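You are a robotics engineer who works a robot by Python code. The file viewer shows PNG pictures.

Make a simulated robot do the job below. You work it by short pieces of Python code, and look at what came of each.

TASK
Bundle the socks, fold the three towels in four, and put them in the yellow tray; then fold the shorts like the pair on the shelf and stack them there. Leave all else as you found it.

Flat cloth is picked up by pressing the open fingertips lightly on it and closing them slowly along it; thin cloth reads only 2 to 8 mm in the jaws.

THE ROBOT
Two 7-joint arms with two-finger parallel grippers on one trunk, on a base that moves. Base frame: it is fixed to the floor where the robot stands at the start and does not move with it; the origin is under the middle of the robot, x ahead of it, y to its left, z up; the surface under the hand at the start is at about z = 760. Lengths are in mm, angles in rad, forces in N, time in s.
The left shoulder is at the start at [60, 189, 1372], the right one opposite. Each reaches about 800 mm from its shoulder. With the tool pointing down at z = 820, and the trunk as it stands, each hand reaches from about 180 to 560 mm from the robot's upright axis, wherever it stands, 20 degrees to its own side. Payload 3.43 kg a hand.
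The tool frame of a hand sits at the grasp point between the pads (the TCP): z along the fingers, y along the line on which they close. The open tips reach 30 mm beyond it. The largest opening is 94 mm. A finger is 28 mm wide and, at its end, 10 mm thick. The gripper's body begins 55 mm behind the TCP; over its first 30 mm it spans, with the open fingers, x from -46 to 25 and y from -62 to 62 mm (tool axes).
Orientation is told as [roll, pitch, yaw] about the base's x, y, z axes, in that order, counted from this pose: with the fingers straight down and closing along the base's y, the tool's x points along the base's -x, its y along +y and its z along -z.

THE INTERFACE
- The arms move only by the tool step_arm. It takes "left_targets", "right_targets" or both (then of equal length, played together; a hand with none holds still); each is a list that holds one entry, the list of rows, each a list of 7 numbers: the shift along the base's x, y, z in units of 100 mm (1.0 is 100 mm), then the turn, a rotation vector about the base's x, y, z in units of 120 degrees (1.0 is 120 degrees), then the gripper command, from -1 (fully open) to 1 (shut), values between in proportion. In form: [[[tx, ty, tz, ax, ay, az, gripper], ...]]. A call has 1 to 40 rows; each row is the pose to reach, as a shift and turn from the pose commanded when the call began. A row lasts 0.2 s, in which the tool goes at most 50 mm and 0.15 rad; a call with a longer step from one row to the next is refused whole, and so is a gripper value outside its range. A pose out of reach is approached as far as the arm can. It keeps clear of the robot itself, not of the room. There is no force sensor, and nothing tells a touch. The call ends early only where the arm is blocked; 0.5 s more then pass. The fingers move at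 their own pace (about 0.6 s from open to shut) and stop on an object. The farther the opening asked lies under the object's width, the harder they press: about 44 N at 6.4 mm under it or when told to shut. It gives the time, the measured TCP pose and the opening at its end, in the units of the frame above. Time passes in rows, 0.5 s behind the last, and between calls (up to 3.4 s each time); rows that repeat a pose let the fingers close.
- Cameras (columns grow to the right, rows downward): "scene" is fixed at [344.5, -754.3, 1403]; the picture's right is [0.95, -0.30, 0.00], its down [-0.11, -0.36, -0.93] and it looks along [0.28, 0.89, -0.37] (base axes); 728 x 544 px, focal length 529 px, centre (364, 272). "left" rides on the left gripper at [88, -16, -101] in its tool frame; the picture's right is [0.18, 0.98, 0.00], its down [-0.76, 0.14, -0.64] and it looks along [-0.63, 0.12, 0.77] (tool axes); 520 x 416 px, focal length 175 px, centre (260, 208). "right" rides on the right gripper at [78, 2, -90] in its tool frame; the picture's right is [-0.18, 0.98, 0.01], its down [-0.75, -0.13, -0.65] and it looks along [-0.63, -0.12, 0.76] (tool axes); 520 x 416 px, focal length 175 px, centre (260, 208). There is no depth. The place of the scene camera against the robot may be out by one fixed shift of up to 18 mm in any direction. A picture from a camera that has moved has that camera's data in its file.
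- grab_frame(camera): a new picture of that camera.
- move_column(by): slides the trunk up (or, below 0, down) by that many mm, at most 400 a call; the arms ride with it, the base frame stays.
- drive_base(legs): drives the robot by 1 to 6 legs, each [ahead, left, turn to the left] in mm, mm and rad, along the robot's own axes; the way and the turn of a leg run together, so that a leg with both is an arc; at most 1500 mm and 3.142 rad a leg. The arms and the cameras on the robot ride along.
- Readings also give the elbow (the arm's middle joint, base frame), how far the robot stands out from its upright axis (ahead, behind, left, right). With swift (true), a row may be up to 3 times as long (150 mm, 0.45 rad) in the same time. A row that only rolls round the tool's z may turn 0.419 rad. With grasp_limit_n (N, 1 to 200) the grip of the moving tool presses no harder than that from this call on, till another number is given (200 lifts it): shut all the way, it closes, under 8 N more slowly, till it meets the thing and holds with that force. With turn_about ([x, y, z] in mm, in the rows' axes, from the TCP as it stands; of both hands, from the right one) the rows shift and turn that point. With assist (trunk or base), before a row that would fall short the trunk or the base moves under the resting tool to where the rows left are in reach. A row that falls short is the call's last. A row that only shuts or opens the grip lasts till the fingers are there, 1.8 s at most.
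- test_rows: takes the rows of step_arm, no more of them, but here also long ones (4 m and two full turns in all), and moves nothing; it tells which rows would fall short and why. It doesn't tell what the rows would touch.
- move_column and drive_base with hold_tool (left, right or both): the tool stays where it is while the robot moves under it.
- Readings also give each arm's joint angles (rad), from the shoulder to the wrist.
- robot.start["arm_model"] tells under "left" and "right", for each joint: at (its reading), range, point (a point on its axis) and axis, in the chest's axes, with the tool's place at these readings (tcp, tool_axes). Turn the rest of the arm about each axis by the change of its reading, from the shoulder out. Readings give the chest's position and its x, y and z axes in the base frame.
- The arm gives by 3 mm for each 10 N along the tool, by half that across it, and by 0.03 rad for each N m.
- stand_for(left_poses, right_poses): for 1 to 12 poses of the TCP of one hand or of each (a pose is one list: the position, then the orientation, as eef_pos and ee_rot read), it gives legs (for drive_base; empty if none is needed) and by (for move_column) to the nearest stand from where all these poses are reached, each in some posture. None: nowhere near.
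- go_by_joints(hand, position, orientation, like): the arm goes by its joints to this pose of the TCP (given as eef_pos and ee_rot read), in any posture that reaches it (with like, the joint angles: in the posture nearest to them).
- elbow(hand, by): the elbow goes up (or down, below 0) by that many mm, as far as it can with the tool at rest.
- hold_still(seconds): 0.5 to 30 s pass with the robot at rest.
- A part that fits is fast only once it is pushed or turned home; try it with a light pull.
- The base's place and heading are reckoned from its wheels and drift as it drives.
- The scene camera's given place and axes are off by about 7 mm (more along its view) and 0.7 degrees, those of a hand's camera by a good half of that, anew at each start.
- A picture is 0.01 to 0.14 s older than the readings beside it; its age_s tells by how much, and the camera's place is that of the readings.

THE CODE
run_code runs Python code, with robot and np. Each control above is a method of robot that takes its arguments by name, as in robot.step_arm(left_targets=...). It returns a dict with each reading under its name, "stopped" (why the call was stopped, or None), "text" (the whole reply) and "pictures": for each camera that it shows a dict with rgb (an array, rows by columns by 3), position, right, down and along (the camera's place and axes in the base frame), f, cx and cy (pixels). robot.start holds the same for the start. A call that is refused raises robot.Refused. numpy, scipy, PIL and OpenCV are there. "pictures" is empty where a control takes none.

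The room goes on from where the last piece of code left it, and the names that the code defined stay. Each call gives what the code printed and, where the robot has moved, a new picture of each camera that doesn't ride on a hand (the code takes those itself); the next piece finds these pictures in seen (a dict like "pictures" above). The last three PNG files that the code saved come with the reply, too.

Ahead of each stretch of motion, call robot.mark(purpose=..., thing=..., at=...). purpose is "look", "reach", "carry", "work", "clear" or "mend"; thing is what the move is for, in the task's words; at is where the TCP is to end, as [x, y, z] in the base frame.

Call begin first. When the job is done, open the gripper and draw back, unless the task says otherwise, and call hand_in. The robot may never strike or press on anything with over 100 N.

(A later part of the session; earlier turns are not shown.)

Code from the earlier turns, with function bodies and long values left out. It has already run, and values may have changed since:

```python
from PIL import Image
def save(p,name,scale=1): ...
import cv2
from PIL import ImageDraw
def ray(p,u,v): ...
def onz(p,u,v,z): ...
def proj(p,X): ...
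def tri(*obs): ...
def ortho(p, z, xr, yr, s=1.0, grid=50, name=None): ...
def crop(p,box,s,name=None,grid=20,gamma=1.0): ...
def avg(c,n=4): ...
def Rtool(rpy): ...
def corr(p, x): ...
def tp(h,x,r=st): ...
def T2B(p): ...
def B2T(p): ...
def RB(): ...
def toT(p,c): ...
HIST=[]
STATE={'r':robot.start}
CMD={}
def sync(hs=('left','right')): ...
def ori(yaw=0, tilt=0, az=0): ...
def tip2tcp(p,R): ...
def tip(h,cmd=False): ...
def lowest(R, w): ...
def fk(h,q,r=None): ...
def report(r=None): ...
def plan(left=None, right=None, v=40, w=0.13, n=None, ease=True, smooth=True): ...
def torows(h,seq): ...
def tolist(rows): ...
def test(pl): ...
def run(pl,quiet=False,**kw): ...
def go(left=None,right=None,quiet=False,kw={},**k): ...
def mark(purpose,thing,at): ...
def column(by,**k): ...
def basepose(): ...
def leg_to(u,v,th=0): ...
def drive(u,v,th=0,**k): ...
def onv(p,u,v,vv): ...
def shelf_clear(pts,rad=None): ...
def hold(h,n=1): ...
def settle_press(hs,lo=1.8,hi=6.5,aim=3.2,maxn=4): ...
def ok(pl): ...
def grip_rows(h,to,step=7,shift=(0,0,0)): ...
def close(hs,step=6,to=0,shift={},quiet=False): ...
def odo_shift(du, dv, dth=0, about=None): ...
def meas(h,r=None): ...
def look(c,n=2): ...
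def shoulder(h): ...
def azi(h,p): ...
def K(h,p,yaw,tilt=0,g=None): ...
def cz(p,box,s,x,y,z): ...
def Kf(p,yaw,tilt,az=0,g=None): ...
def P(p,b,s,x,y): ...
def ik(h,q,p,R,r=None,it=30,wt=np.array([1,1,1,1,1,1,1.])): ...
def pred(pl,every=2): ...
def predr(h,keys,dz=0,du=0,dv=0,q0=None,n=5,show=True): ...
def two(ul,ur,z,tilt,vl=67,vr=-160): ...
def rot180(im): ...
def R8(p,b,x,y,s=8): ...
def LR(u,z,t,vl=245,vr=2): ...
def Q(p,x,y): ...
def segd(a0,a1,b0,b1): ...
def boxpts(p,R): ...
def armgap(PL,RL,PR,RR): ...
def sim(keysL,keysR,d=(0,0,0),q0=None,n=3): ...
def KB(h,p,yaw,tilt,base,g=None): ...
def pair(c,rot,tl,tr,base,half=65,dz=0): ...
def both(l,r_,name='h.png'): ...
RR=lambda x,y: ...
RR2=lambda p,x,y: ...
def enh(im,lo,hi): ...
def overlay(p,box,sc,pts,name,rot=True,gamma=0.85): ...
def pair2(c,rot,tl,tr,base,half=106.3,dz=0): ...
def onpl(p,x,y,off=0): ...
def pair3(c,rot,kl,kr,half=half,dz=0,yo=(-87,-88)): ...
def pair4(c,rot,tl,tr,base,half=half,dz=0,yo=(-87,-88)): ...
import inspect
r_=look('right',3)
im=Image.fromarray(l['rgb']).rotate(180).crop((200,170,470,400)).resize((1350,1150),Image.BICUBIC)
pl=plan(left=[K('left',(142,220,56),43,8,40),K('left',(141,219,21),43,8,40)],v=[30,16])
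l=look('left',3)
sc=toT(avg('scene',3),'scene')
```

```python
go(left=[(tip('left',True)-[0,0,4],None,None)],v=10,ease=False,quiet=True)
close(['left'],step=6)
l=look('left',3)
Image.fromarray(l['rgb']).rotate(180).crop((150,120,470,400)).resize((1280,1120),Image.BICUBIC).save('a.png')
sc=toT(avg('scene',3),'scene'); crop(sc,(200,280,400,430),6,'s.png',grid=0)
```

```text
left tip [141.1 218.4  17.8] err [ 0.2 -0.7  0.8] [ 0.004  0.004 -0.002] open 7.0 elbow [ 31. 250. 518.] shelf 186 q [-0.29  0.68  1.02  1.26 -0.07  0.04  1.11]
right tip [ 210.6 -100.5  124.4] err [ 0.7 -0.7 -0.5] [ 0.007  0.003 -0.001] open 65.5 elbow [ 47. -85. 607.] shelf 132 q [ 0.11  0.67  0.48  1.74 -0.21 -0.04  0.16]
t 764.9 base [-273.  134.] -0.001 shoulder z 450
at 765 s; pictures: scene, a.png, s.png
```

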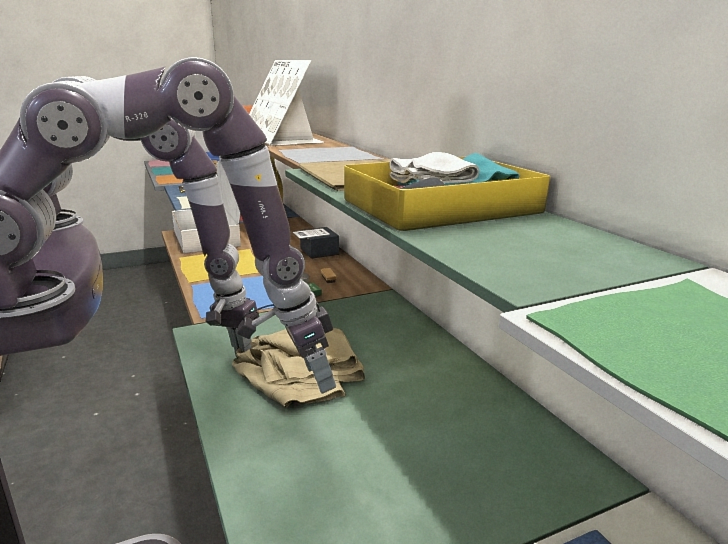

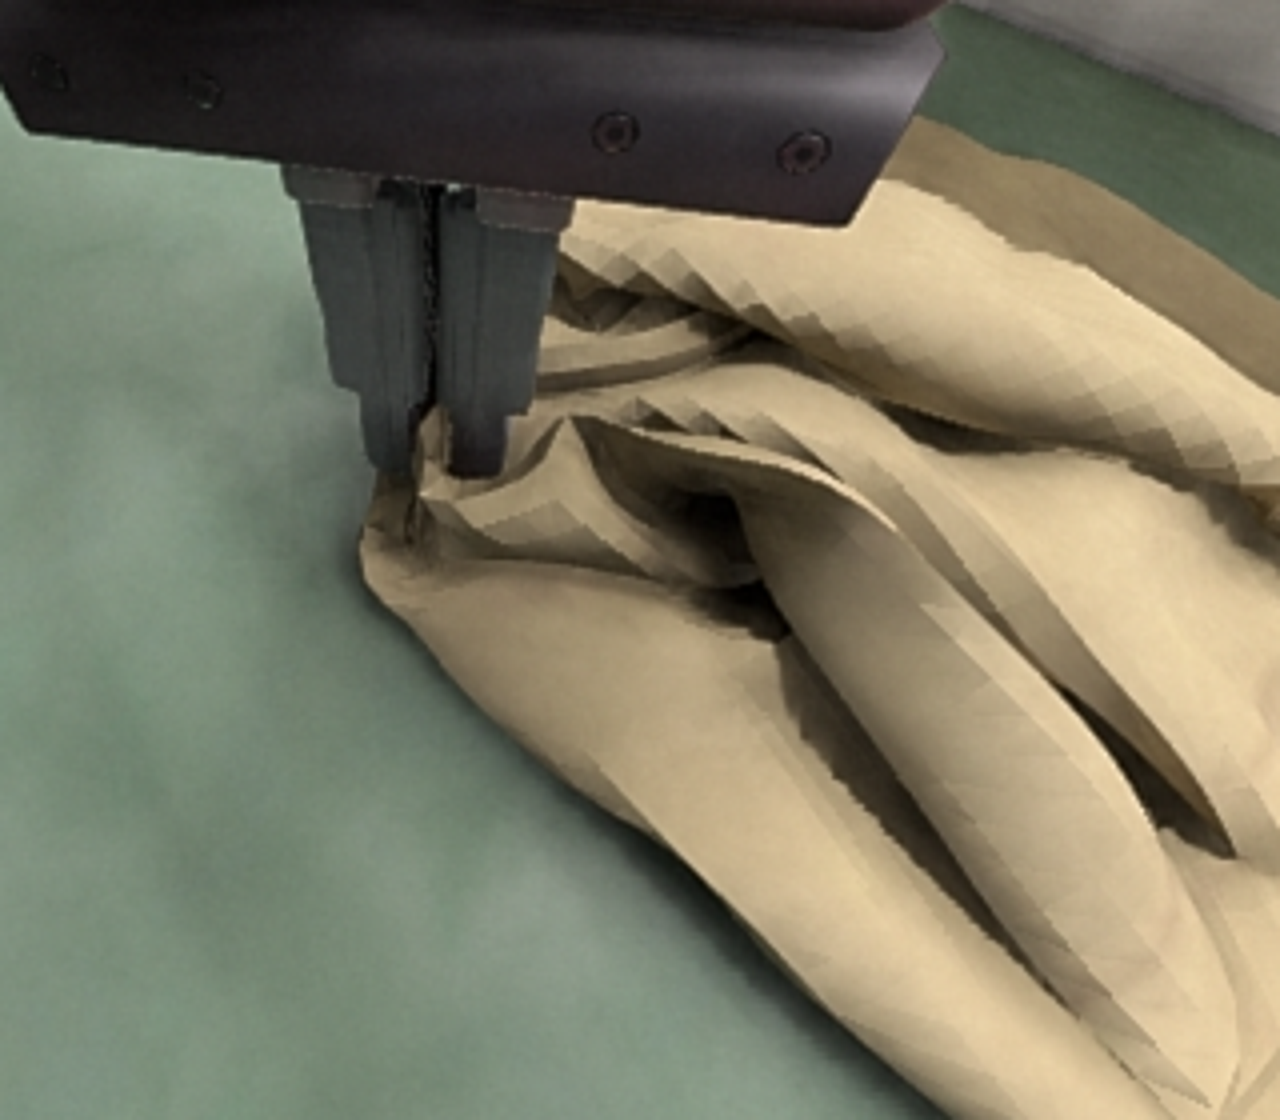

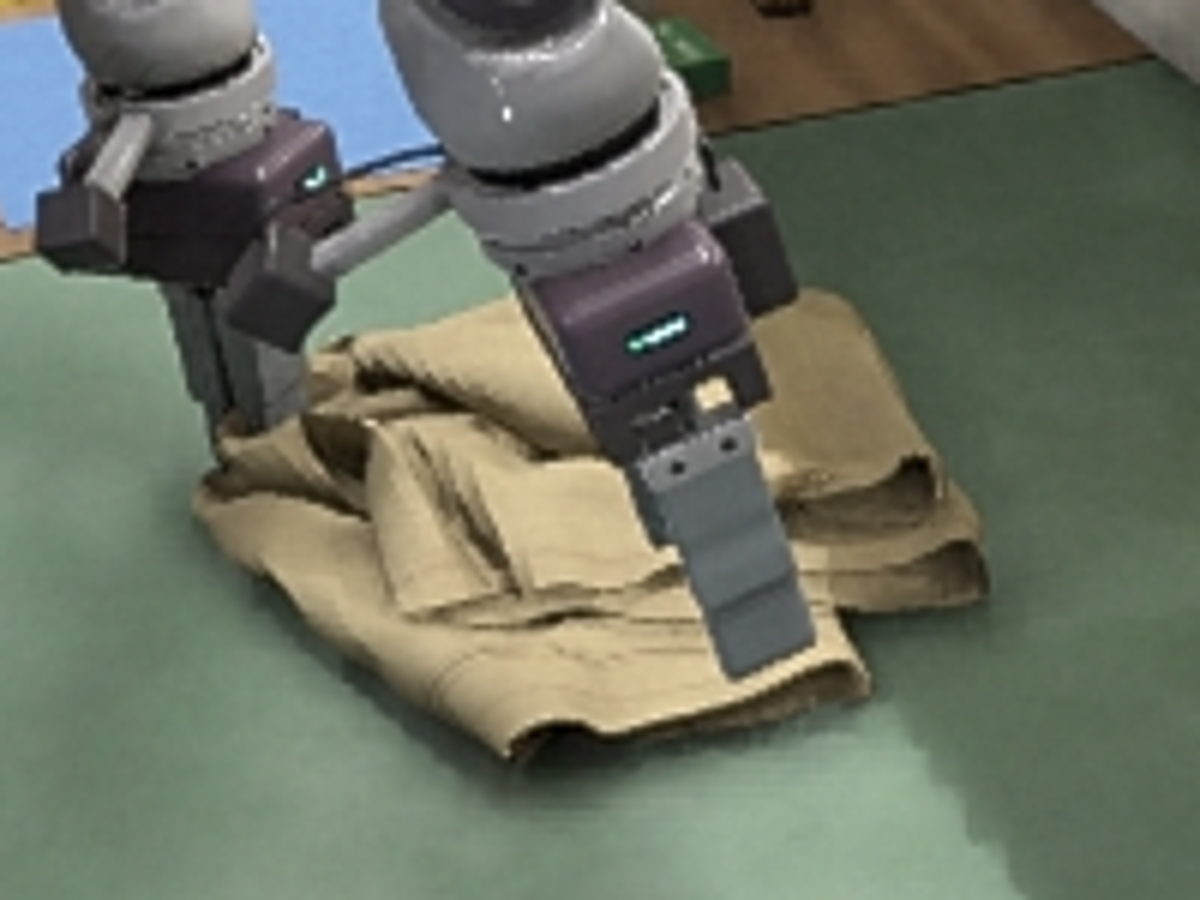

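```python
for d in [(0,0,0),(20,0,0),(0,66,0),(20,50,0)]:
    base=(-273+d[0],134+d[1]); print(d)
    kL=[Kf((122,223,30),20,14,-15),Kf((112,226,30),5,18,-30),Kf((112,226,30),5,18,-30)]
    kR=[KB('right',(280,60,110),0,18,base),KB('right',(325,236,85),0,22,base),KB('right',(330,236,8),0,22,base)]
    sim(kL,kR,d=d)
```

```text
(0, 0, 0)
[122 223  30] [280  60 110] res 0 gap 135 105 shelf 78 qL [-0.3  1.  -0.5  0.   1.1] qR [-0.2  1.6 -0.   0.1  0.3]
[112 226  30] [325 236  85] res 0 gap 69 36 shelf 60 qL [-0.2  1.1 -0.6 -0.2  1. ] qR [-0.5  1.1 -0.   0.3  0.5]
[112 226  30] [330 236   8] res 0 gap 73 44 shelf 73 qL [-0.2  1.1 -0.6 -0.2  1. ] qR [-0.5  0.8 -0.   0.4  0.5]
(20, 0, 0)
[122 223  30] [280  60 110] res 50 gap 108 72 shelf 78 qL [-0.3  1.  -0.6  0.   1.3] qR [-0.2  1.6 -0.1  0.1  0.3]
[112 226  30] [325 236  85] res 54 gap 69 36 shelf 58 qL [-0.2  1.1 -0.5 -0.2  0.8] qR [-0.5  1.1 -0.   0.3  0.5]
[112 226  30] [330 236   8] res 0 gap 72 44 shelf 70 qL [-0.2  1.1 -0.5 -0.2  0.8] qR [-0.5  0.9 -0.   0.3  0.5]
(0, 66, 0)
[122 223  30] [280  60 110] res 0 gap 130 102 shelf 80 qL [-0.5  0.9 -0.6  0.1  1.4] qR [-0.1  1.7 -0.1  0.   0.2]
[112 226  30] [325 236  85] res 8 gap 62 33 shelf 61 qL [-0.5  0.9 -0.7 -0.   1.2] qR [-0.4  1.3 -0.   0.2  0.4]
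[112 226  30] [330 236   8] res 6 gap 63 40 shelf 72 qL [-0.5  0.9 -0.6 -0.   1.2] qR [-0.4  1.1 -0.   0.2  0.4]
(20, 50, 0)
[122 223  30] [280  60 110] res 11 gap 124 94 shelf 79 qL [-0.5  0.9 -0.7  0.1  1.5] qR [-0.1  1.6 -0.1  0.   0.3]
[112 226  30] [325 236  85] res 112 gap 27 14 shelf 60 qL [-0.4  0.9 -0.6 -0.1  1.1] qR [-0.4  1.2 -0.   0.2  0.5]
[112 226  30] [330 236   8] res 2 gap 62 42 shelf 69 qL [-0.4  1.  -0.2 -0.1  0.8] qR [-0.4  1.  -0.   0.2  0.5]
at 765 s; pictures: none, as the robot has not moved
```

```python
kL=[K('left',(126,223,28),22,12),K('left',(114,226,30),5,16)]
kR=[K('right',(280,60,112),0,18,64),K('right',(325,232,88),0,22,64)]
sim(kL,kR)
mark('reach','shorts',(314,226,116))
pl=plan(left=kL,right=kR,v=36,w=0.09)
pred(pl)
if ok(pl): run(pl)
l=look('left',3); r_=look('right',3); both(l,r_)
ortho(r_,18,(140,440),(60,360),3.4,20,'o.png')
sc=toT(avg('scene',3),'scene'); crop(sc,(200,280,400,430),6,'s.png',grid=0)
```

```text
[126 223  28] [280  60 112] res 0 gap 131 101 shelf 77 qL [-0.3  1.1 -0.4 -0.   1. ] qR [-0.2  1.6 -0.   0.1  0.2]
[114 226  30] [325 232  88] res 65 gap 33 9 shelf 58 qL [-0.3  0.9 -0.5 -0.   0.9] qR [-0.5  1.1 -0.   0.3  0.5]
left shelf [187, 192, 200, 206, 212, 218, 224, 230, 236, 232, 219, 211] res 65 j6 [0.02, 0.02, 0.0, 0.0, 0.01, 0.0] q end [-0.29  0.19  1.66  0.92 -0.46 -0.    0.83]
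right shelf [126, 116, 105, 94, 85, 77, 70, 65, 61, 59, 58, 59] res 0 j6 [0.01, 0.05, 0.11, 0.17, 0.25, 0.34] q end [-0.49  1.24  0.24  0.92 -0.    0.36  0.5 ]
12 rows: right hand would fall short: row 4, 6, 7, 8, 9, 10, 11, 12 (row 4: the arm can't take that pose from this posture; short by 9.0 mm and 0.0 rad; another posture of the arm reaches the last pose; with assist the robot looks for a place from which the rows are in reach)
at 765 s; pictures: scene, h.png, o.png, s.png
```

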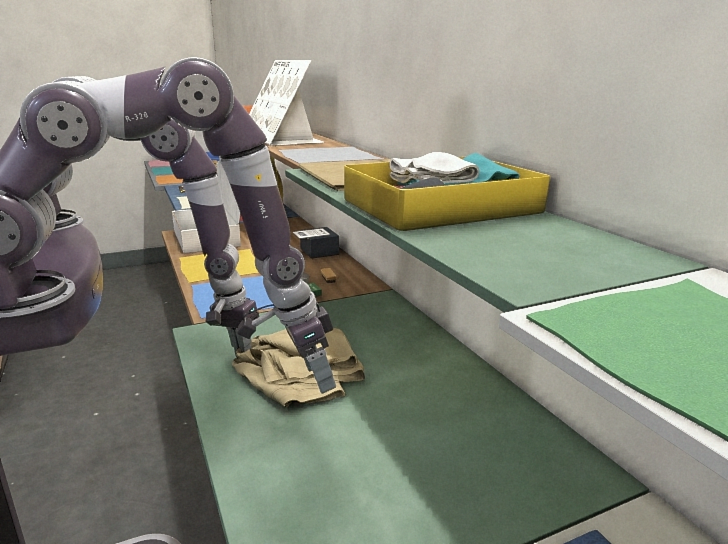

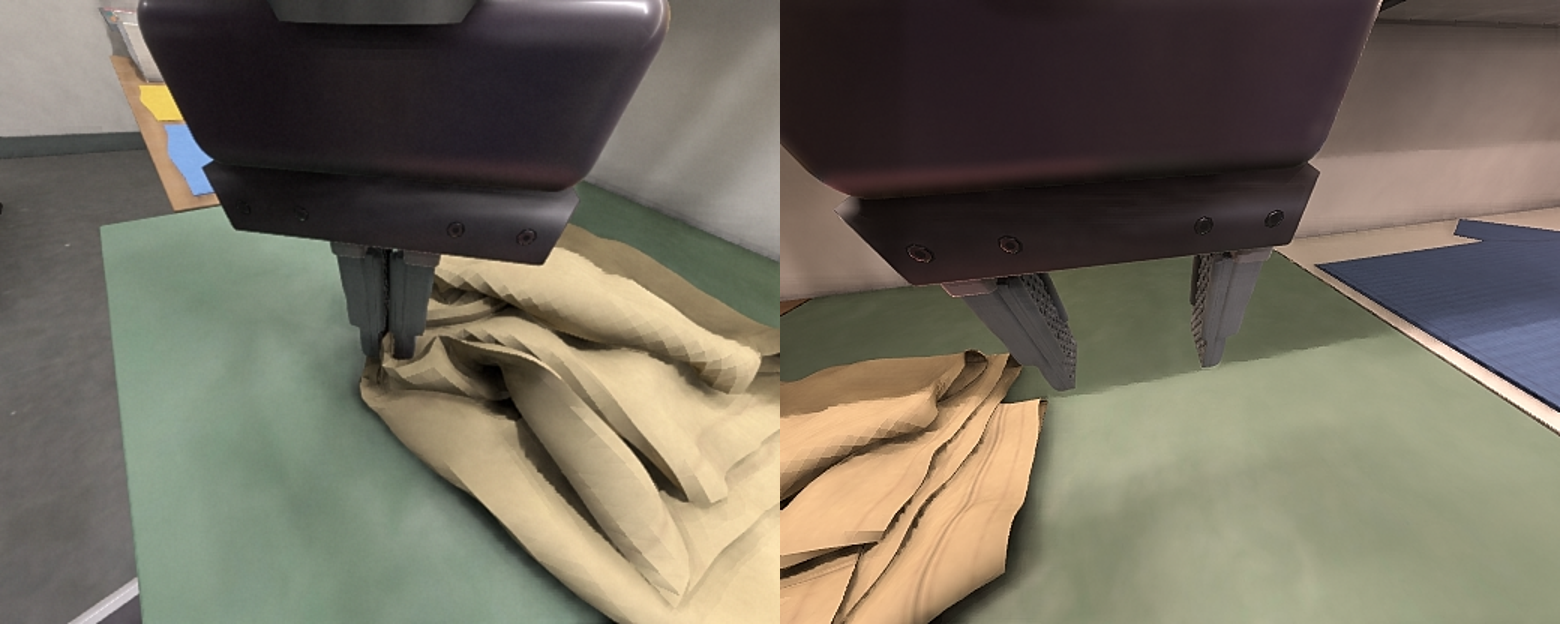

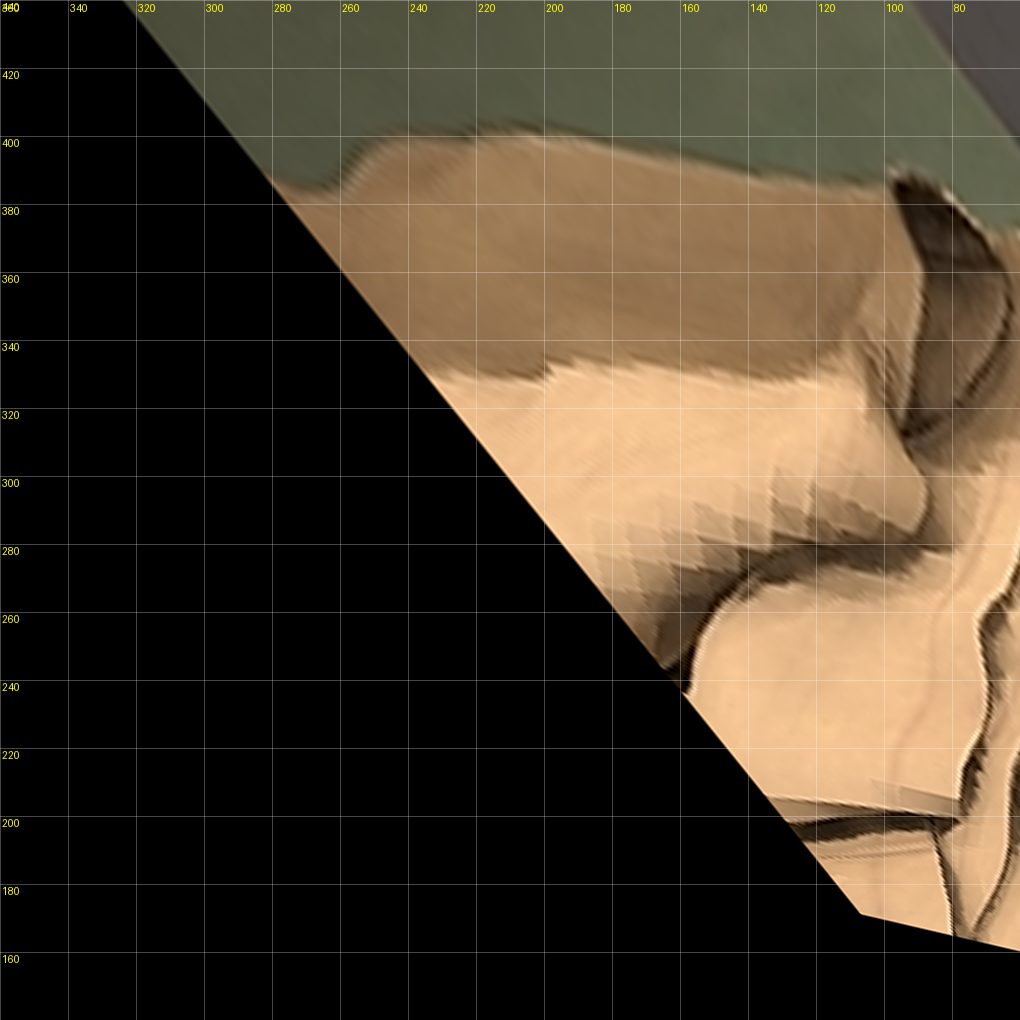

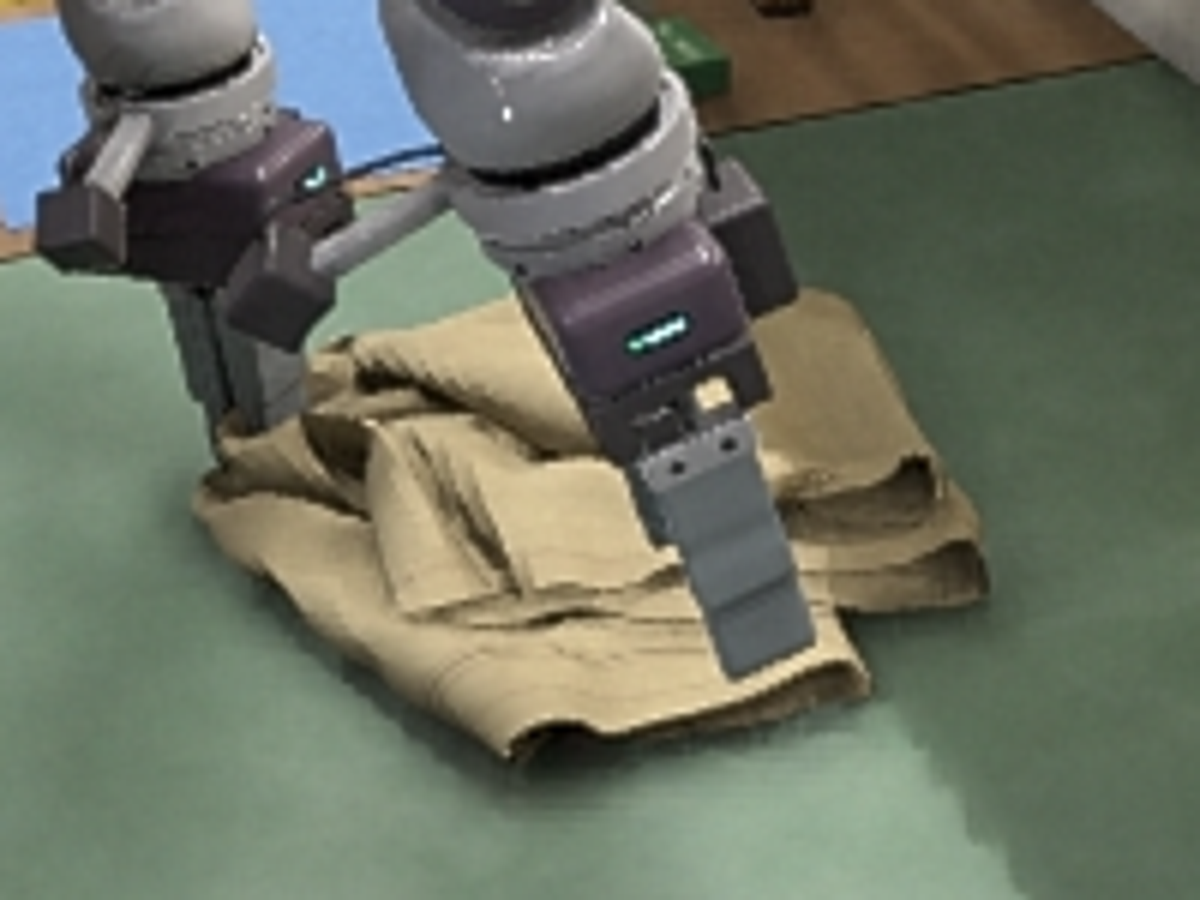

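```python
for name,kR in [('a',[K('right',(280,60,112),0,10,64),K('right',(325,232,88),0,22,64)]),
                ('b',[K('right',(270,20,116),0,12,64),K('right',(325,232,88),0,20,64)])]:
    pl=plan(right=kR,v=36,w=0.09); print(name); pred(pl); test(pl)
for name,kL in [('a',[Kf((122,223,30),20,14,-15),Kf((112,226,30),5,18,-30)]),
                ('b',[Kf((126,223,28),24,13,-30),Kf((112,226,30),5,18,-35)]),
                ('c',[K('left',(126,223,28),22,12),K('left',(114,226,30),5,16)]),
                ('d',[K('left',(126,223,28),22,5),K('left',(114,226,30),5,2)])]:
    pl=plan(left=kL,n=12); print(name); pred(pl); test(pl)
```

```text
a
right shelf [124, 110, 92, 76, 60, 46, 45, 46, 48, 52, 56, 59] res 0 j6 [0.03, 0.15, 0.31, 0.38, 0.36, 0.36] q end [-0.49  1.23  0.25  0.91 -0.    0.36  0.49]
12 rows: every row is in reach
b
right shelf [124, 109, 91, 74, 61, 56, 51, 48, 47, 48, 50, 52] res 0 j6 [0.02, 0.14, 0.27, 0.3, 0.35, 0.41] q end [-0.49  1.28  0.17  0.92 -0.    0.42  0.5 ]
12 rows: every row is in reach
a
left shelf [188, 195, 203, 210, 218, 224, 231, 235, 239, 242, 244, 245] res 0 j6 [0.02, 0.03, 0.03, 0.02, -0.07, -0.15] q end [-0.23  0.3   1.58  1.09 -0.61 -0.16  0.93]
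12 rows: every row is in reach
b
left shelf [184, 186, 189, 193, 197, 200, 205, 208, 212, 215, 217, 218] res 0 j6 [-0.03, -0.11, -0.17, -0.23, -0.29, -0.35] q end [-0.2   0.62  1.04  1.53 -0.36 -0.36  0.65]
12 rows: every row is in reach
c
left shelf [187, 191, 198, 203, 209, 214, 221, 228, 234, 235, 220, 211] res 65 j6 [0.02, 0.01, 0.01, 0.0, 0.01, 0.0] q end [-0.29  0.19  1.66  0.92 -0.45 -0.    0.82]
12 rows: every row is in reach
d
left shelf [185, 185, 185, 186, 186, 187, 187, 187, 187, 187, 187, 187] res 0 j6 [0.02, 0.04, 0.07, 0.08, 0.11, 0.13] q end [-0.29  0.64  1.    1.33  0.    0.13  0.37]
12 rows: every row is in reach
at 765 s; pictures: scene
```

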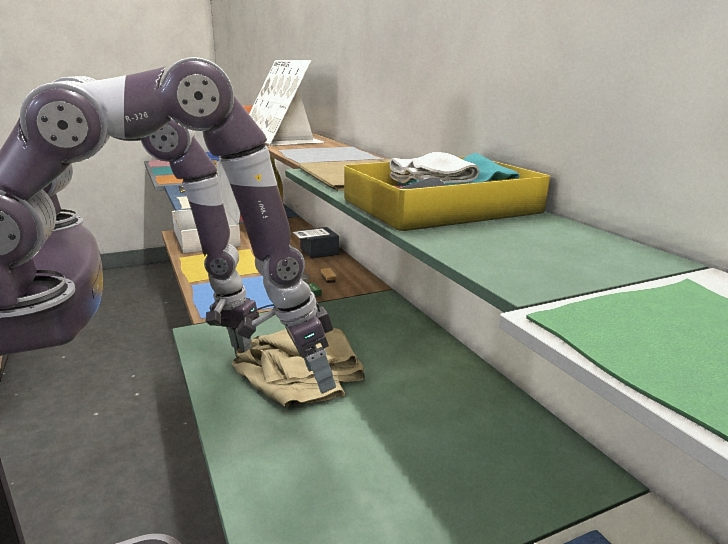

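```python
kL=[Kf((126,223,28),24,13,-30),Kf((112,226,30),5,18,-35)]
kR=[K('right',(270,30,108),0,12,64),K('right',(325,232,85),0,21,64)]
sim(kL,kR)
pl=plan(left=kL,right=kR,v=36,w=0.09)
pred(pl)
if ok(pl):
    run(pl)
    l=look('left',3); r_=look('right',3); both(l,r_)
    ortho(r_,18,(140,440),(60,360),3.4,20,'o.png')
    sc=toT(avg('scene',3),'scene'); crop(sc,(200,280,400,430),6,'s.png',grid=0)
```

```text
[126 223  28] [270  30 108] res 0 gap 157 127 shelf 65 qL [-0.2  1.5 -0.3 -0.2  1. ] qR [-0.2  1.5 -0.   0.2  0.2]
[112 226  30] [325 232  85] res 0 gap 59 40 shelf 57 qL [-0.2  1.5 -0.4 -0.3  0.7] qR [-0.5  1.  -0.   0.4  0.5]
left shelf [184, 187, 192, 197, 200, 204, 208, 211, 214, 216, 218, 218] res 0 j6 [-0.04, -0.12, -0.2, -0.25, -0.31, -0.35] q end [-0.2   0.61  1.05  1.53 -0.36 -0.36  0.65]
right shelf [125, 111, 95, 80, 65, 61, 57, 55, 54, 55, 56, 57] res 0 j6 [0.02, 0.13, 0.27, 0.29, 0.32, 0.38] q end [-0.49  1.26  0.22  0.91 -0.    0.39  0.5 ]
12 rows: every row is in reach
left tip [111.3 225.6  30. ] err [-0.7 -0.4 -0. ] [0.002 0.    0.004] open 6.5 elbow [ 29. 271. 533.] shelf 220 q [-0.21  0.61  1.06  1.52 -0.34 -0.36  0.64]
right tip [325.9 234.3  83.9] err [ 1.1  2.1 -1. ] [0.007 0.009 0.002] open 65.5 elbow [ 67.  94. 480.] shelf 56 q [-0.49  1.28  0.18  0.93  0.02  0.39  0.48]
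t 768.4 base [-273.  134.] 0.001 shoulder z 453
at 769 s; pictures: scene, h.png, o.png, s.png
```

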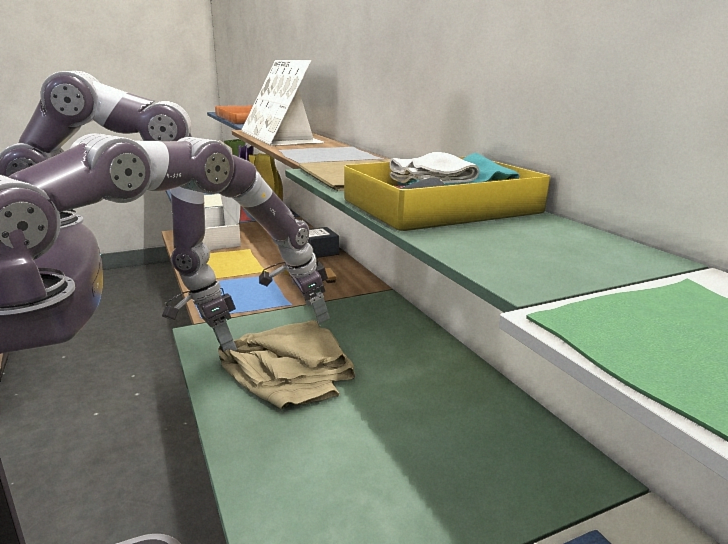

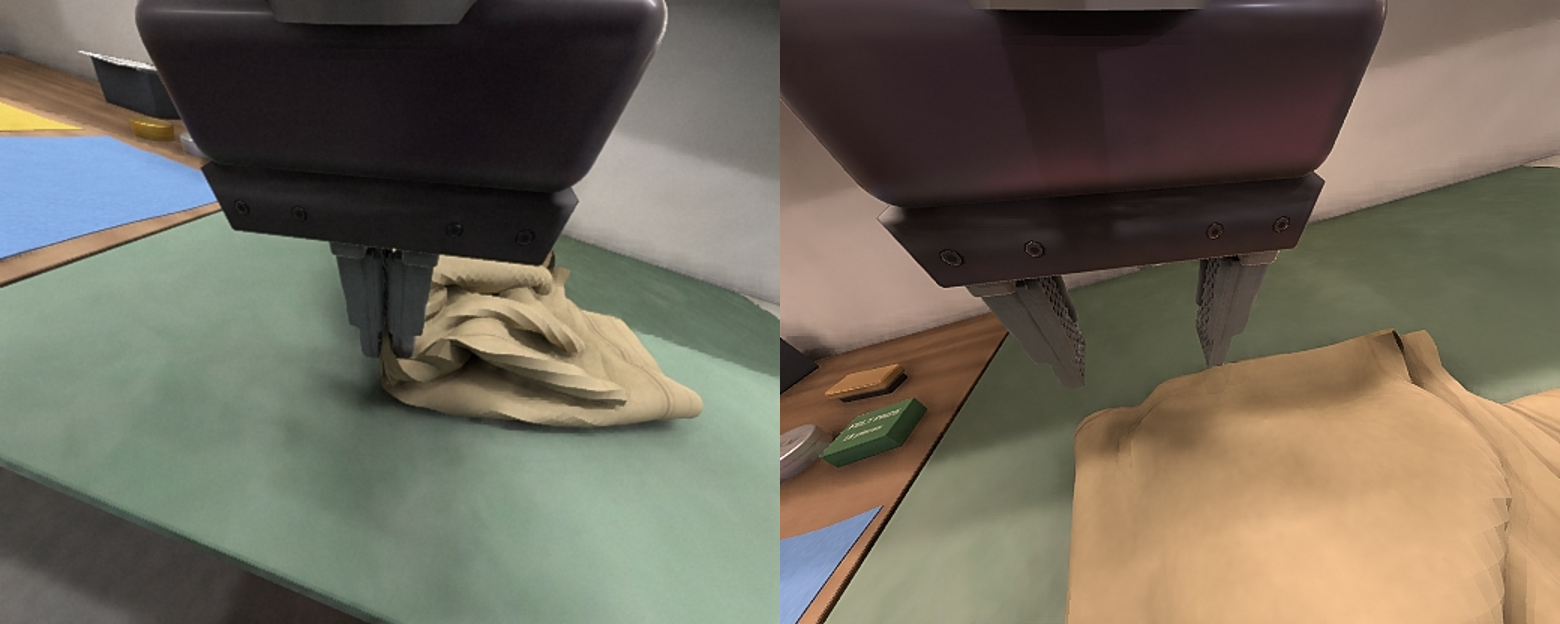

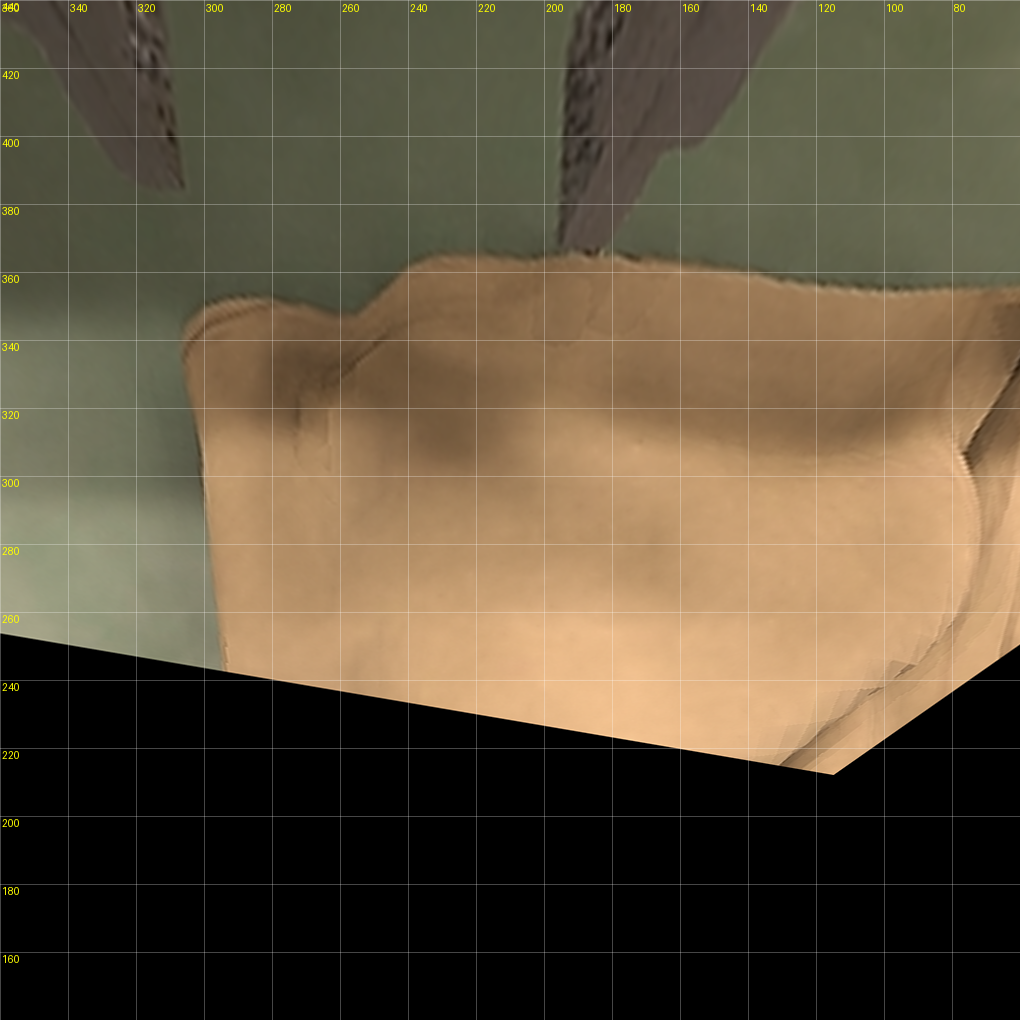

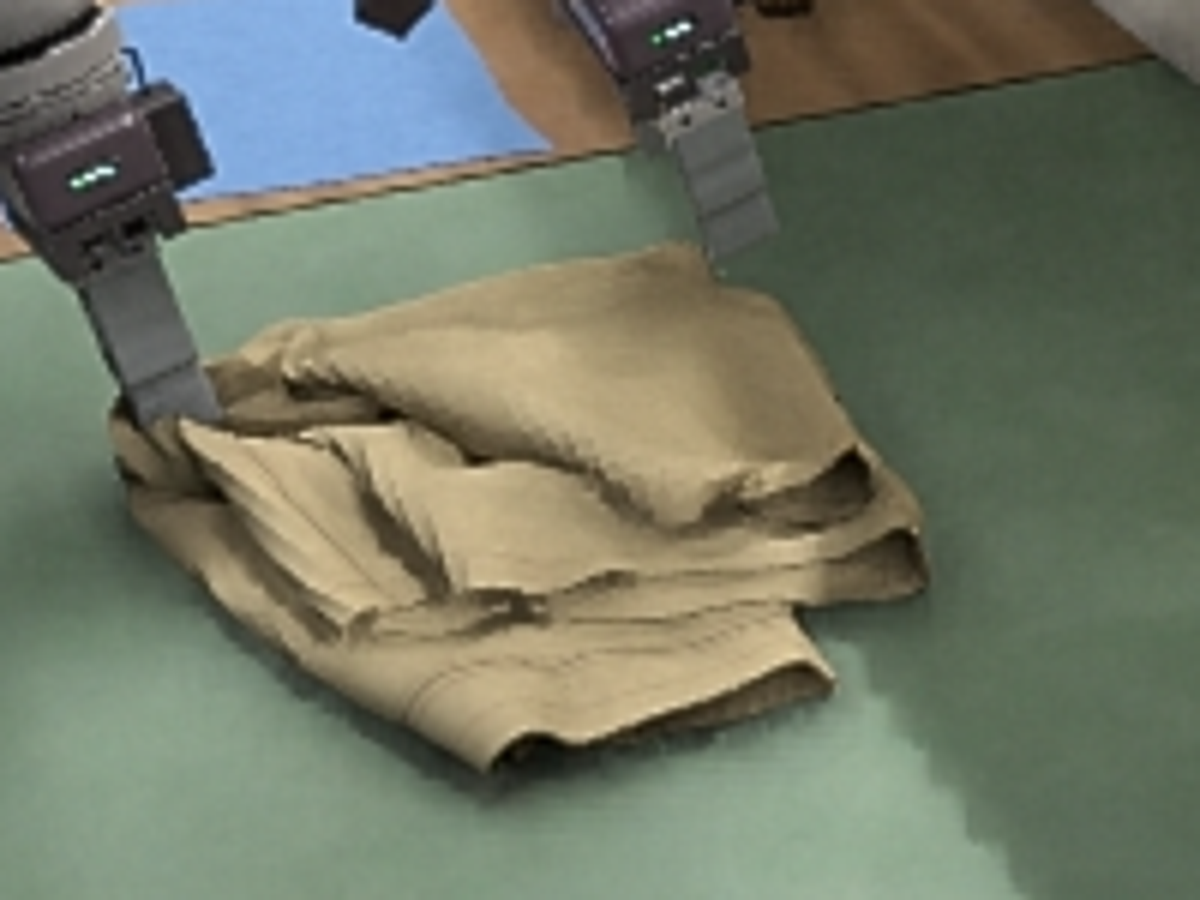

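```python
sc=toT(avg('scene',8),'scene'); crop(sc,(260,370,370,420),13,'s.png',grid=0,gamma=0.8)
rp=HIST[-3]; print(rp['position'])
Image.fromarray(rp['rgb']).rotate(180).crop((0,220,220,416)).resize((1320,1176),Image.BICUBIC).save('a.png')
a=np.asarray(ortho(r_,18,(220,380),(180,330),6.5,0)).astype(float)
g=a.mean(2); hp=cv2.GaussianBlur(g,(0,0),3)/cv2.GaussianBlur(g,(0,0),40)
im=Image.fromarray(np.clip(128+(hp-1)*900,0,255).astype(np.uint8)).convert('RGB'); d=ImageDraw.Draw(im)
for x in range(220,381,20): d.text((2,(380-x)*6.5),str(x),fill=(255,255,0))
for y in range(180,331,20): d.text(((330-y)*6.5,2),str(y),fill=(255,255,0))
im.save('o.png')
```

```text
[101.855 -98.048 225.383]
at 769 s; pictures: s.png, a.png, o.png
```

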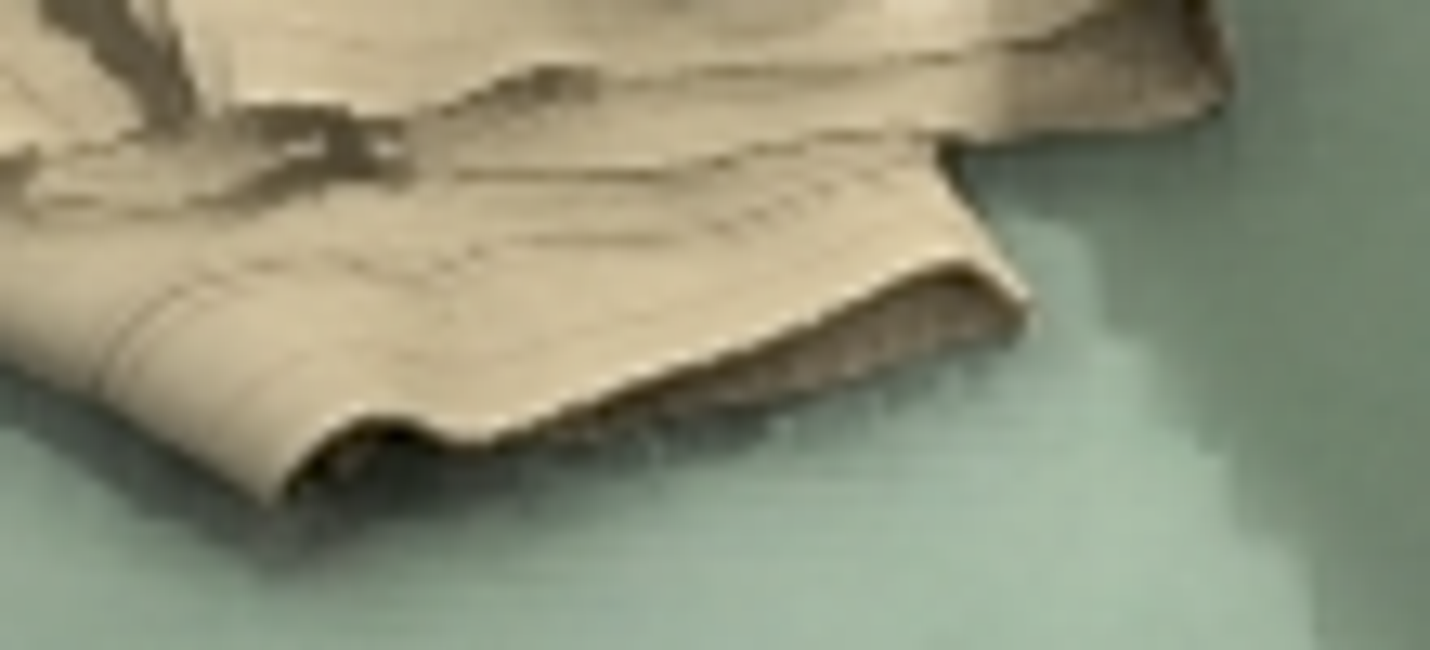

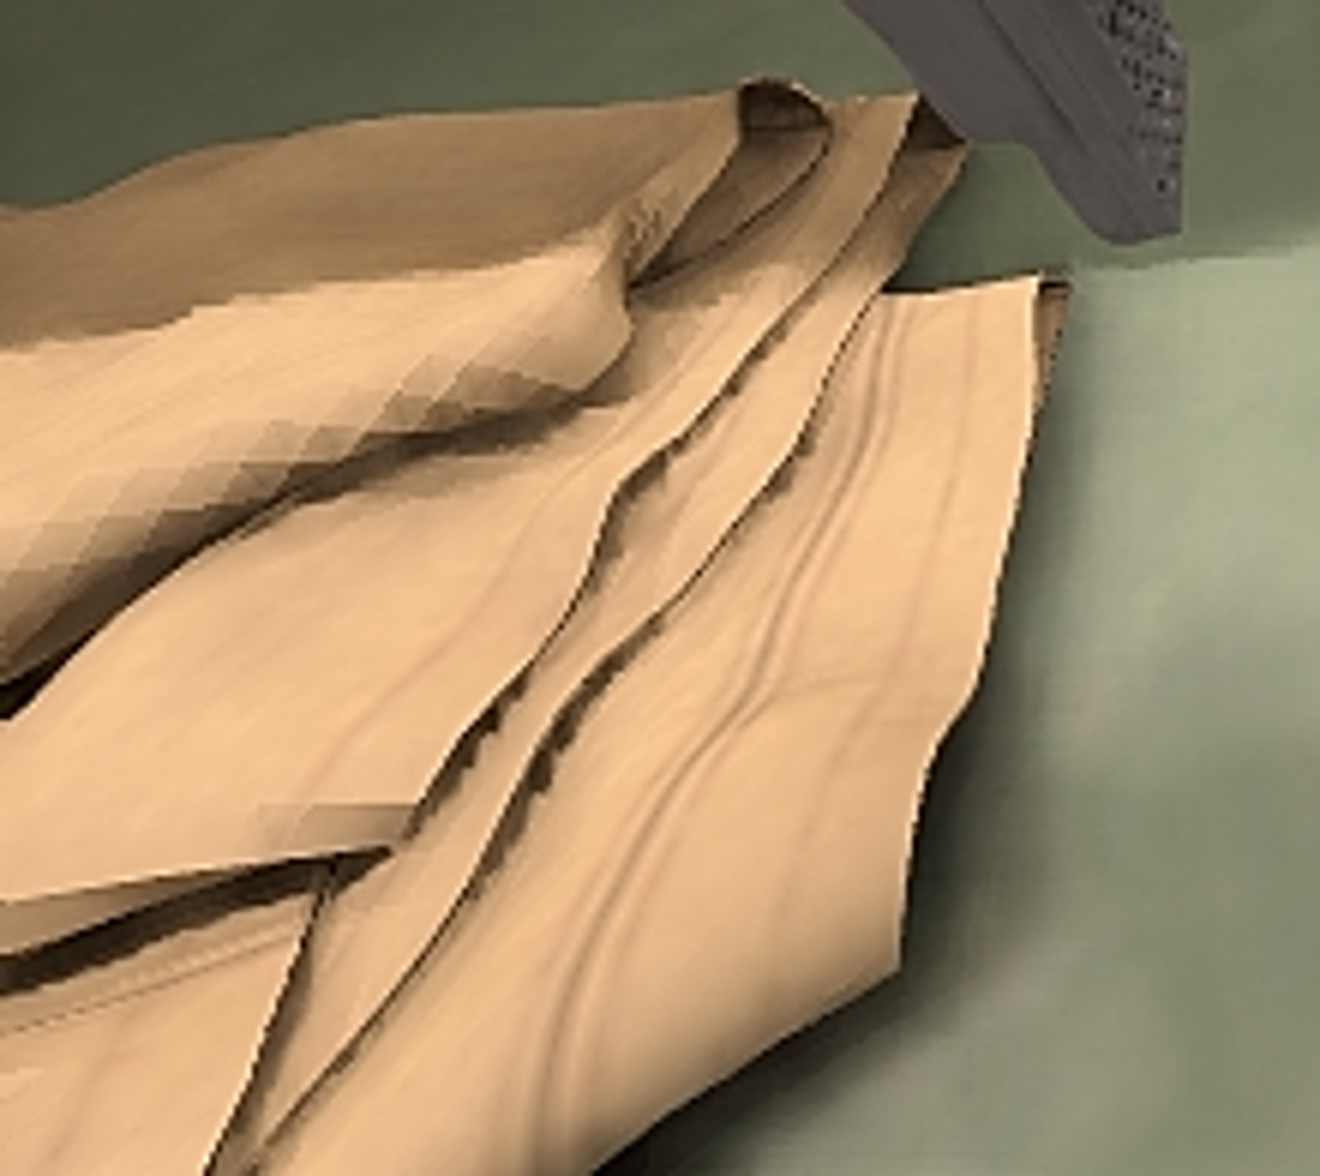

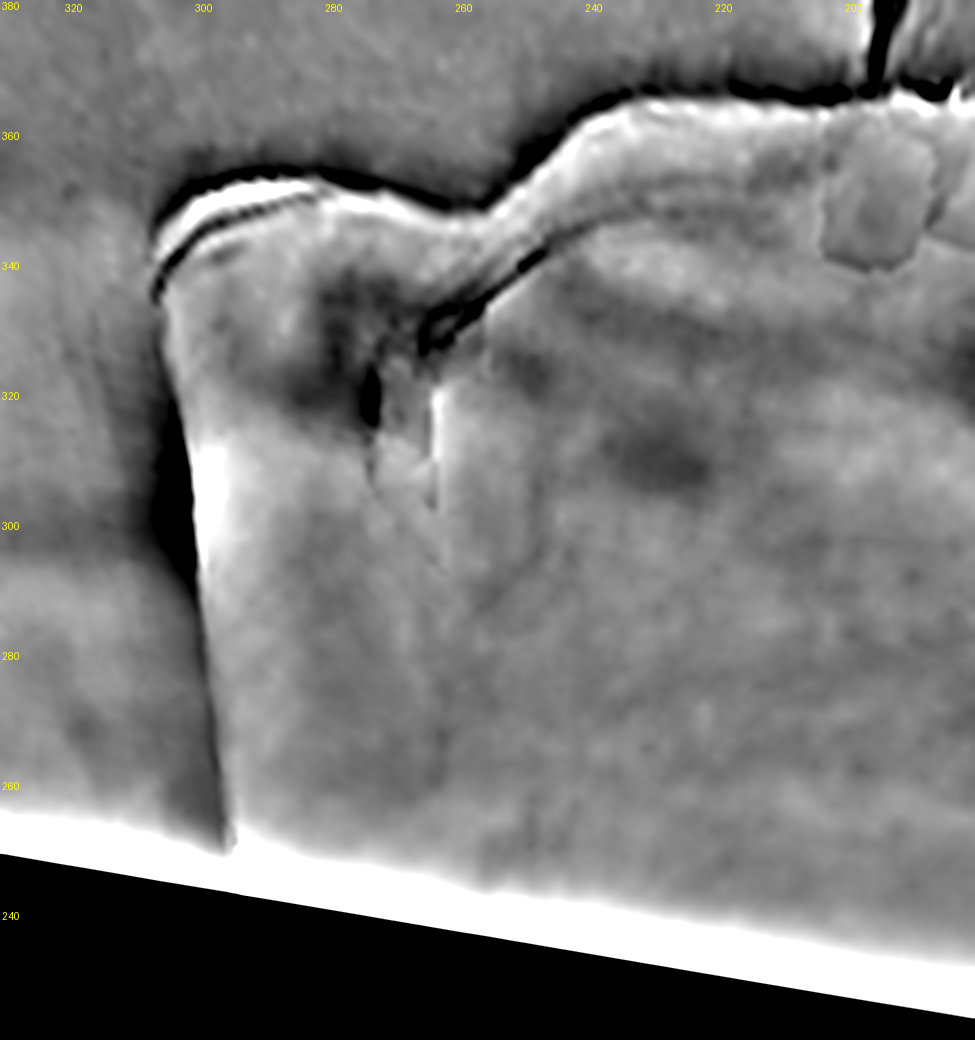

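```python
kl=(tip('left',True),CMD['left'][1],None); kr=(tip('right',True),CMD['right'][1],None)
for d in [(0,0,0),(0,50,0),(0,80,0),(15,60,0)]:
    print(d)
    q=None
    for s in (0.33,0.66,1):
        import io,contextlib
        with contextlib.redirect_stdout(io.StringIO()): q=sim([kl],[kr],d=np.array(d)*s,q0=q,n=1)
    print(q['left'].round(2),q['right'].round(2))
    sim([kl,kl],[Kf((303,260,50),4,20,-4),Kf((301,262,8),4,20,-6)],d=d,q0=q)
```

```text
(0, 0, 0)
[-0.21  0.62  1.05  1.51 -0.35 -0.36  0.64] [-0.49  1.28  0.18  0.93  0.    0.38  0.49]
[112. 226.  30.] [303 260  50] res 0 gap 7 27 shelf 70 qL [-0.2  1.5 -0.4 -0.4  0.6] qR [-0.6  0.7 -0.4  0.6  0.9]
[112. 226.  30.] [301 262   8] res 0 gap 7 19 shelf 109 qL [-0.2  1.5 -0.4 -0.4  0.6] qR [-0.6  0.6 -0.4  0.7  0.9]
(0, 50, 0)
[-0.38  0.64  1.04  1.47 -0.23 -0.31  0.7 ] [-0.4   1.18  0.25  1.05  0.11  0.29  0.3 ]
[112. 226.  30.] [303 260  50] res 0 gap -7 27 shelf 69 qL [-0.4  1.5 -0.2 -0.3  0.7] qR [-0.6  0.9 -0.5  0.4  0.9]
[112. 226.  30.] [301 262   8] res 0 gap -6 19 shelf 105 qL [-0.4  1.5 -0.2 -0.3  0.7] qR [-0.6  0.8 -0.5  0.5  0.9]
(0, 80, 0)
[-0.48  0.65  1.02  1.43 -0.15 -0.28  0.71] [-0.35  1.14  0.29  1.1   0.21  0.25  0.15]
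[112. 226.  30.] [303 260  50] res 0 gap -9 27 shelf 68 qL [-0.5  1.4 -0.2 -0.3  0.7] qR [-0.5  1.  -0.5  0.4  0.9]
[112. 226.  30.] [301 262   8] res 0 gap -14 19 shelf 103 qL [-0.5  1.4 -0.2 -0.3  0.7] qR [-0.5  0.9 -0.6  0.4  1. ]
(15, 60, 0)
[-0.44  0.61  1.06  1.49 -0.16 -0.34  0.68] [-0.4   1.12  0.31  1.13  0.16  0.22  0.25]
[112. 226.  30.] [303 260  50] res 0 gap -12 27 shelf 67 qL [-0.4  1.5 -0.2 -0.3  0.7] qR [-0.6  1.  -0.6  0.4  1. ]
[112. 226.  30.] [301 262   8] res 0 gap -13 19 shelf 102 qL [-0.4  1.5 -0.2 -0.3  0.7] qR [-0.6  0.9 -0.6  0.4  1. ]
at 769 s; pictures: none, as the robot has not moved
```

```python
for d in [(0,0,0),(0,50,0)]:
  for kl2 in [kl,Kf((112,226,30),5,26,-42),Kf((104,232,30),5,28,-35)]:
    for (yw,tl,az) in [(12,20,4),(15,20,8),(12,15,2)]:
        print(d,(yw,tl,az),end=' ')
        with contextlib.redirect_stdout(io.StringIO()): q=sim([kl2],[Kf((303,260,50),yw,tl,az)],d=d)
        sim([kl2],[Kf((301,262,8),yw,tl,az)],d=d,q0=q)
```

```text
(0, 0, 0) (12, 20, 4) [112. 226.  30.] [301 262   8] res 0 gap 15 17 shelf 108 qL [-0.2  1.5 -0.4 -0.4  0.6] qR [-0.6  0.6 -0.4  0.5  0.7]
(0, 0, 0) (15, 20, 8) [112. 226.  30.] [301 262   8] res 0 gap 18 17 shelf 107 qL [-0.2  1.5 -0.4 -0.4  0.6] qR [-0.6  0.7 -0.3  0.5  0.6]
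(0, 0, 0) (12, 15, 2) [112. 226.  30.] [301 262   8] res 0 gap 21 26 shelf 93 qL [-0.2  1.5 -0.4 -0.4  0.6] qR [-0.6  0.5 -0.2  0.8  0.5]
(0, 0, 0) (12, 20, 4) [112 226  30] [301 262   8] res 0 gap 34 24 shelf 108 qL [-0.1  1.5 -0.5 -0.6  0.7] qR [-0.6  0.6 -0.4  0.5  0.7]
(0, 0, 0) (15, 20, 8) [112 226  30] [301 262   8] res 0 gap 37 28 shelf 107 qL [-0.1  1.5 -0.5 -0.6  0.7] qR [-0.6  0.7 -0.3  0.5  0.6]
(0, 0, 0) (12, 15, 2) [112 226  30] [301 262   8] res 0 gap 43 32 shelf 93 qL [-0.1  1.5 -0.5 -0.6  0.7] qR [-0.6  0.5 -0.2  0.8  0.5]
(0, 0, 0) (12, 20, 4) [104 232  30] [301 262   8] res 0 gap 38 39 shelf 108 qL [-0.1  1.5 -0.4 -0.6  0.6] qR [-0.6  0.6 -0.4  0.5  0.7]
(0, 0, 0) (15, 20, 8) [104 232  30] [301 262   8] res 0 gap 41 39 shelf 107 qL [-0.1  1.5 -0.4 -0.6  0.6] qR [-0.6  0.7 -0.3  0.5  0.6]
(0, 0, 0) (12, 15, 2) [104 232  30] [301 262   8] res 0 gap 47 47 shelf 93 qL [-0.1  1.5 -0.4 -0.6  0.6] qR [-0.6  0.5 -0.2  0.8  0.5]
(0, 50, 0) (12, 20, 4) [112. 226.  30.] [301 262   8] res 0 gap 0 17 shelf 104 qL [-0.4  1.5 -0.2 -0.3  0.7] qR [-0.5  0.8 -0.4  0.4  0.7]
(0, 50, 0) (15, 20, 8) [112. 226.  30.] [301 262   8] res 0 gap 3 17 shelf 103 qL [-0.4  1.5 -0.2 -0.3  0.7] qR [-0.5  0.8 -0.4  0.3  0.6]
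(0, 50, 0) (12, 15, 2) [112. 226.  30.] [301 262   8] res 0 gap 6 26 shelf 88 qL [-0.4  1.5 -0.2 -0.3  0.7] qR [-0.5  0.8 -0.2  0.5  0.5]
(0, 50, 0) (12, 20, 4) [112 226  30] [301 262   8] res 0 gap 19 24 shelf 104 qL [-0.3  1.5 -0.4 -0.5  0.7] qR [-0.5  0.8 -0.4  0.4  0.7]
(0, 50, 0) (15, 20, 8) [112 226  30] [301 262   8] res 0 gap 23 28 shelf 103 qL [-0.3  1.5 -0.4 -0.5  0.7] qR [-0.5  0.8 -0.4  0.3  0.6]
(0, 50, 0) (12, 15, 2) [112 226  30] [301 262   8] res 0 gap 25 32 shelf 88 qL [-0.3  1.5 -0.4 -0.5  0.7] qR [-0.5  0.8 -0.2  0.5  0.5]
(0, 50, 0) (12, 20, 4) [104 232  30] [301 262   8] res 0 gap 23 39 shelf 104 qL [-0.3  1.5 -0.2 -0.6  0.6] qR [-0.5  0.8 -0.4  0.4  0.7]
(0, 50, 0) (15, 20, 8) [104 232  30] [301 262   8] res 0 gap 27 39 shelf 103 qL [-0.3  1.5 -0.2 -0.6  0.6] qR [-0.5  0.8 -0.4  0.3  0.6]
(0, 50, 0) (12, 15, 2) [104 232  30] [301 262   8] res 0 gap 28 47 shelf 88 qL [-0.3  1.5 -0.2 -0.6  0.6] qR [-0.5  0.8 -0.2  0.5  0.5]
at 769 s; pictures: none, as the robot has not moved
```

```python
mark('reach','shorts',(291,262,36))
pl=plan(left=[Kf((110,228,30),5,26,-40)],right=[Kf((303,261,38),11,20,3,70)],v=22,w=0.07)
pred(pl)
if ok(pl):
    run(pl)
    r_=look('right',3)
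    Image.fromarray(r_['rgb']).rotate(180).crop((60,140,460,416)).resize((1400,966),Image.BICUBIC).save('a.png')
    ortho(r_,18,(220,400),(160,360),5,20,'o.png')
    sc=toT(avg('scene',3),'scene'); crop(sc,(200,280,400,430),6,'s.png',grid=0)
```

```text
left shelf [219, 220, 222, 223, 223, 224] res 0 j6 [-0.38, -0.46, -0.55] q end [-0.12  0.63  1.11  1.53 -0.46 -0.57  0.65]
right shelf [61, 69, 80, 92, 102, 107] res 0 j6 [0.39, 0.44, 0.51] q end [-0.62  1.49  0.12  0.73 -0.38  0.53  0.73]
6 rows: every row is in reach
left tip [109.5 227.8  30.2] err [-0.5 -0.4  0.2] [ 0.006 -0.     0.003] open 6.5 elbow [ 31. 293. 522.] shelf 226 q [-0.13  0.62  1.12  1.54 -0.44 -0.57  0.64]
right tip [303.9 263.4  36.9] err [ 1.2  2.2 -1. ] [ 0.007  0.008 -0.005] open 69.7 elbow [ 46. 130. 424.] shelf 106 q [-0.62  1.5   0.12  0.73 -0.35  0.54  0.72]
t 770.0 base [-273.  134.] -0.001 shoulder z 453
at 770 s; pictures: scene, a.png, o.png, s.png
```

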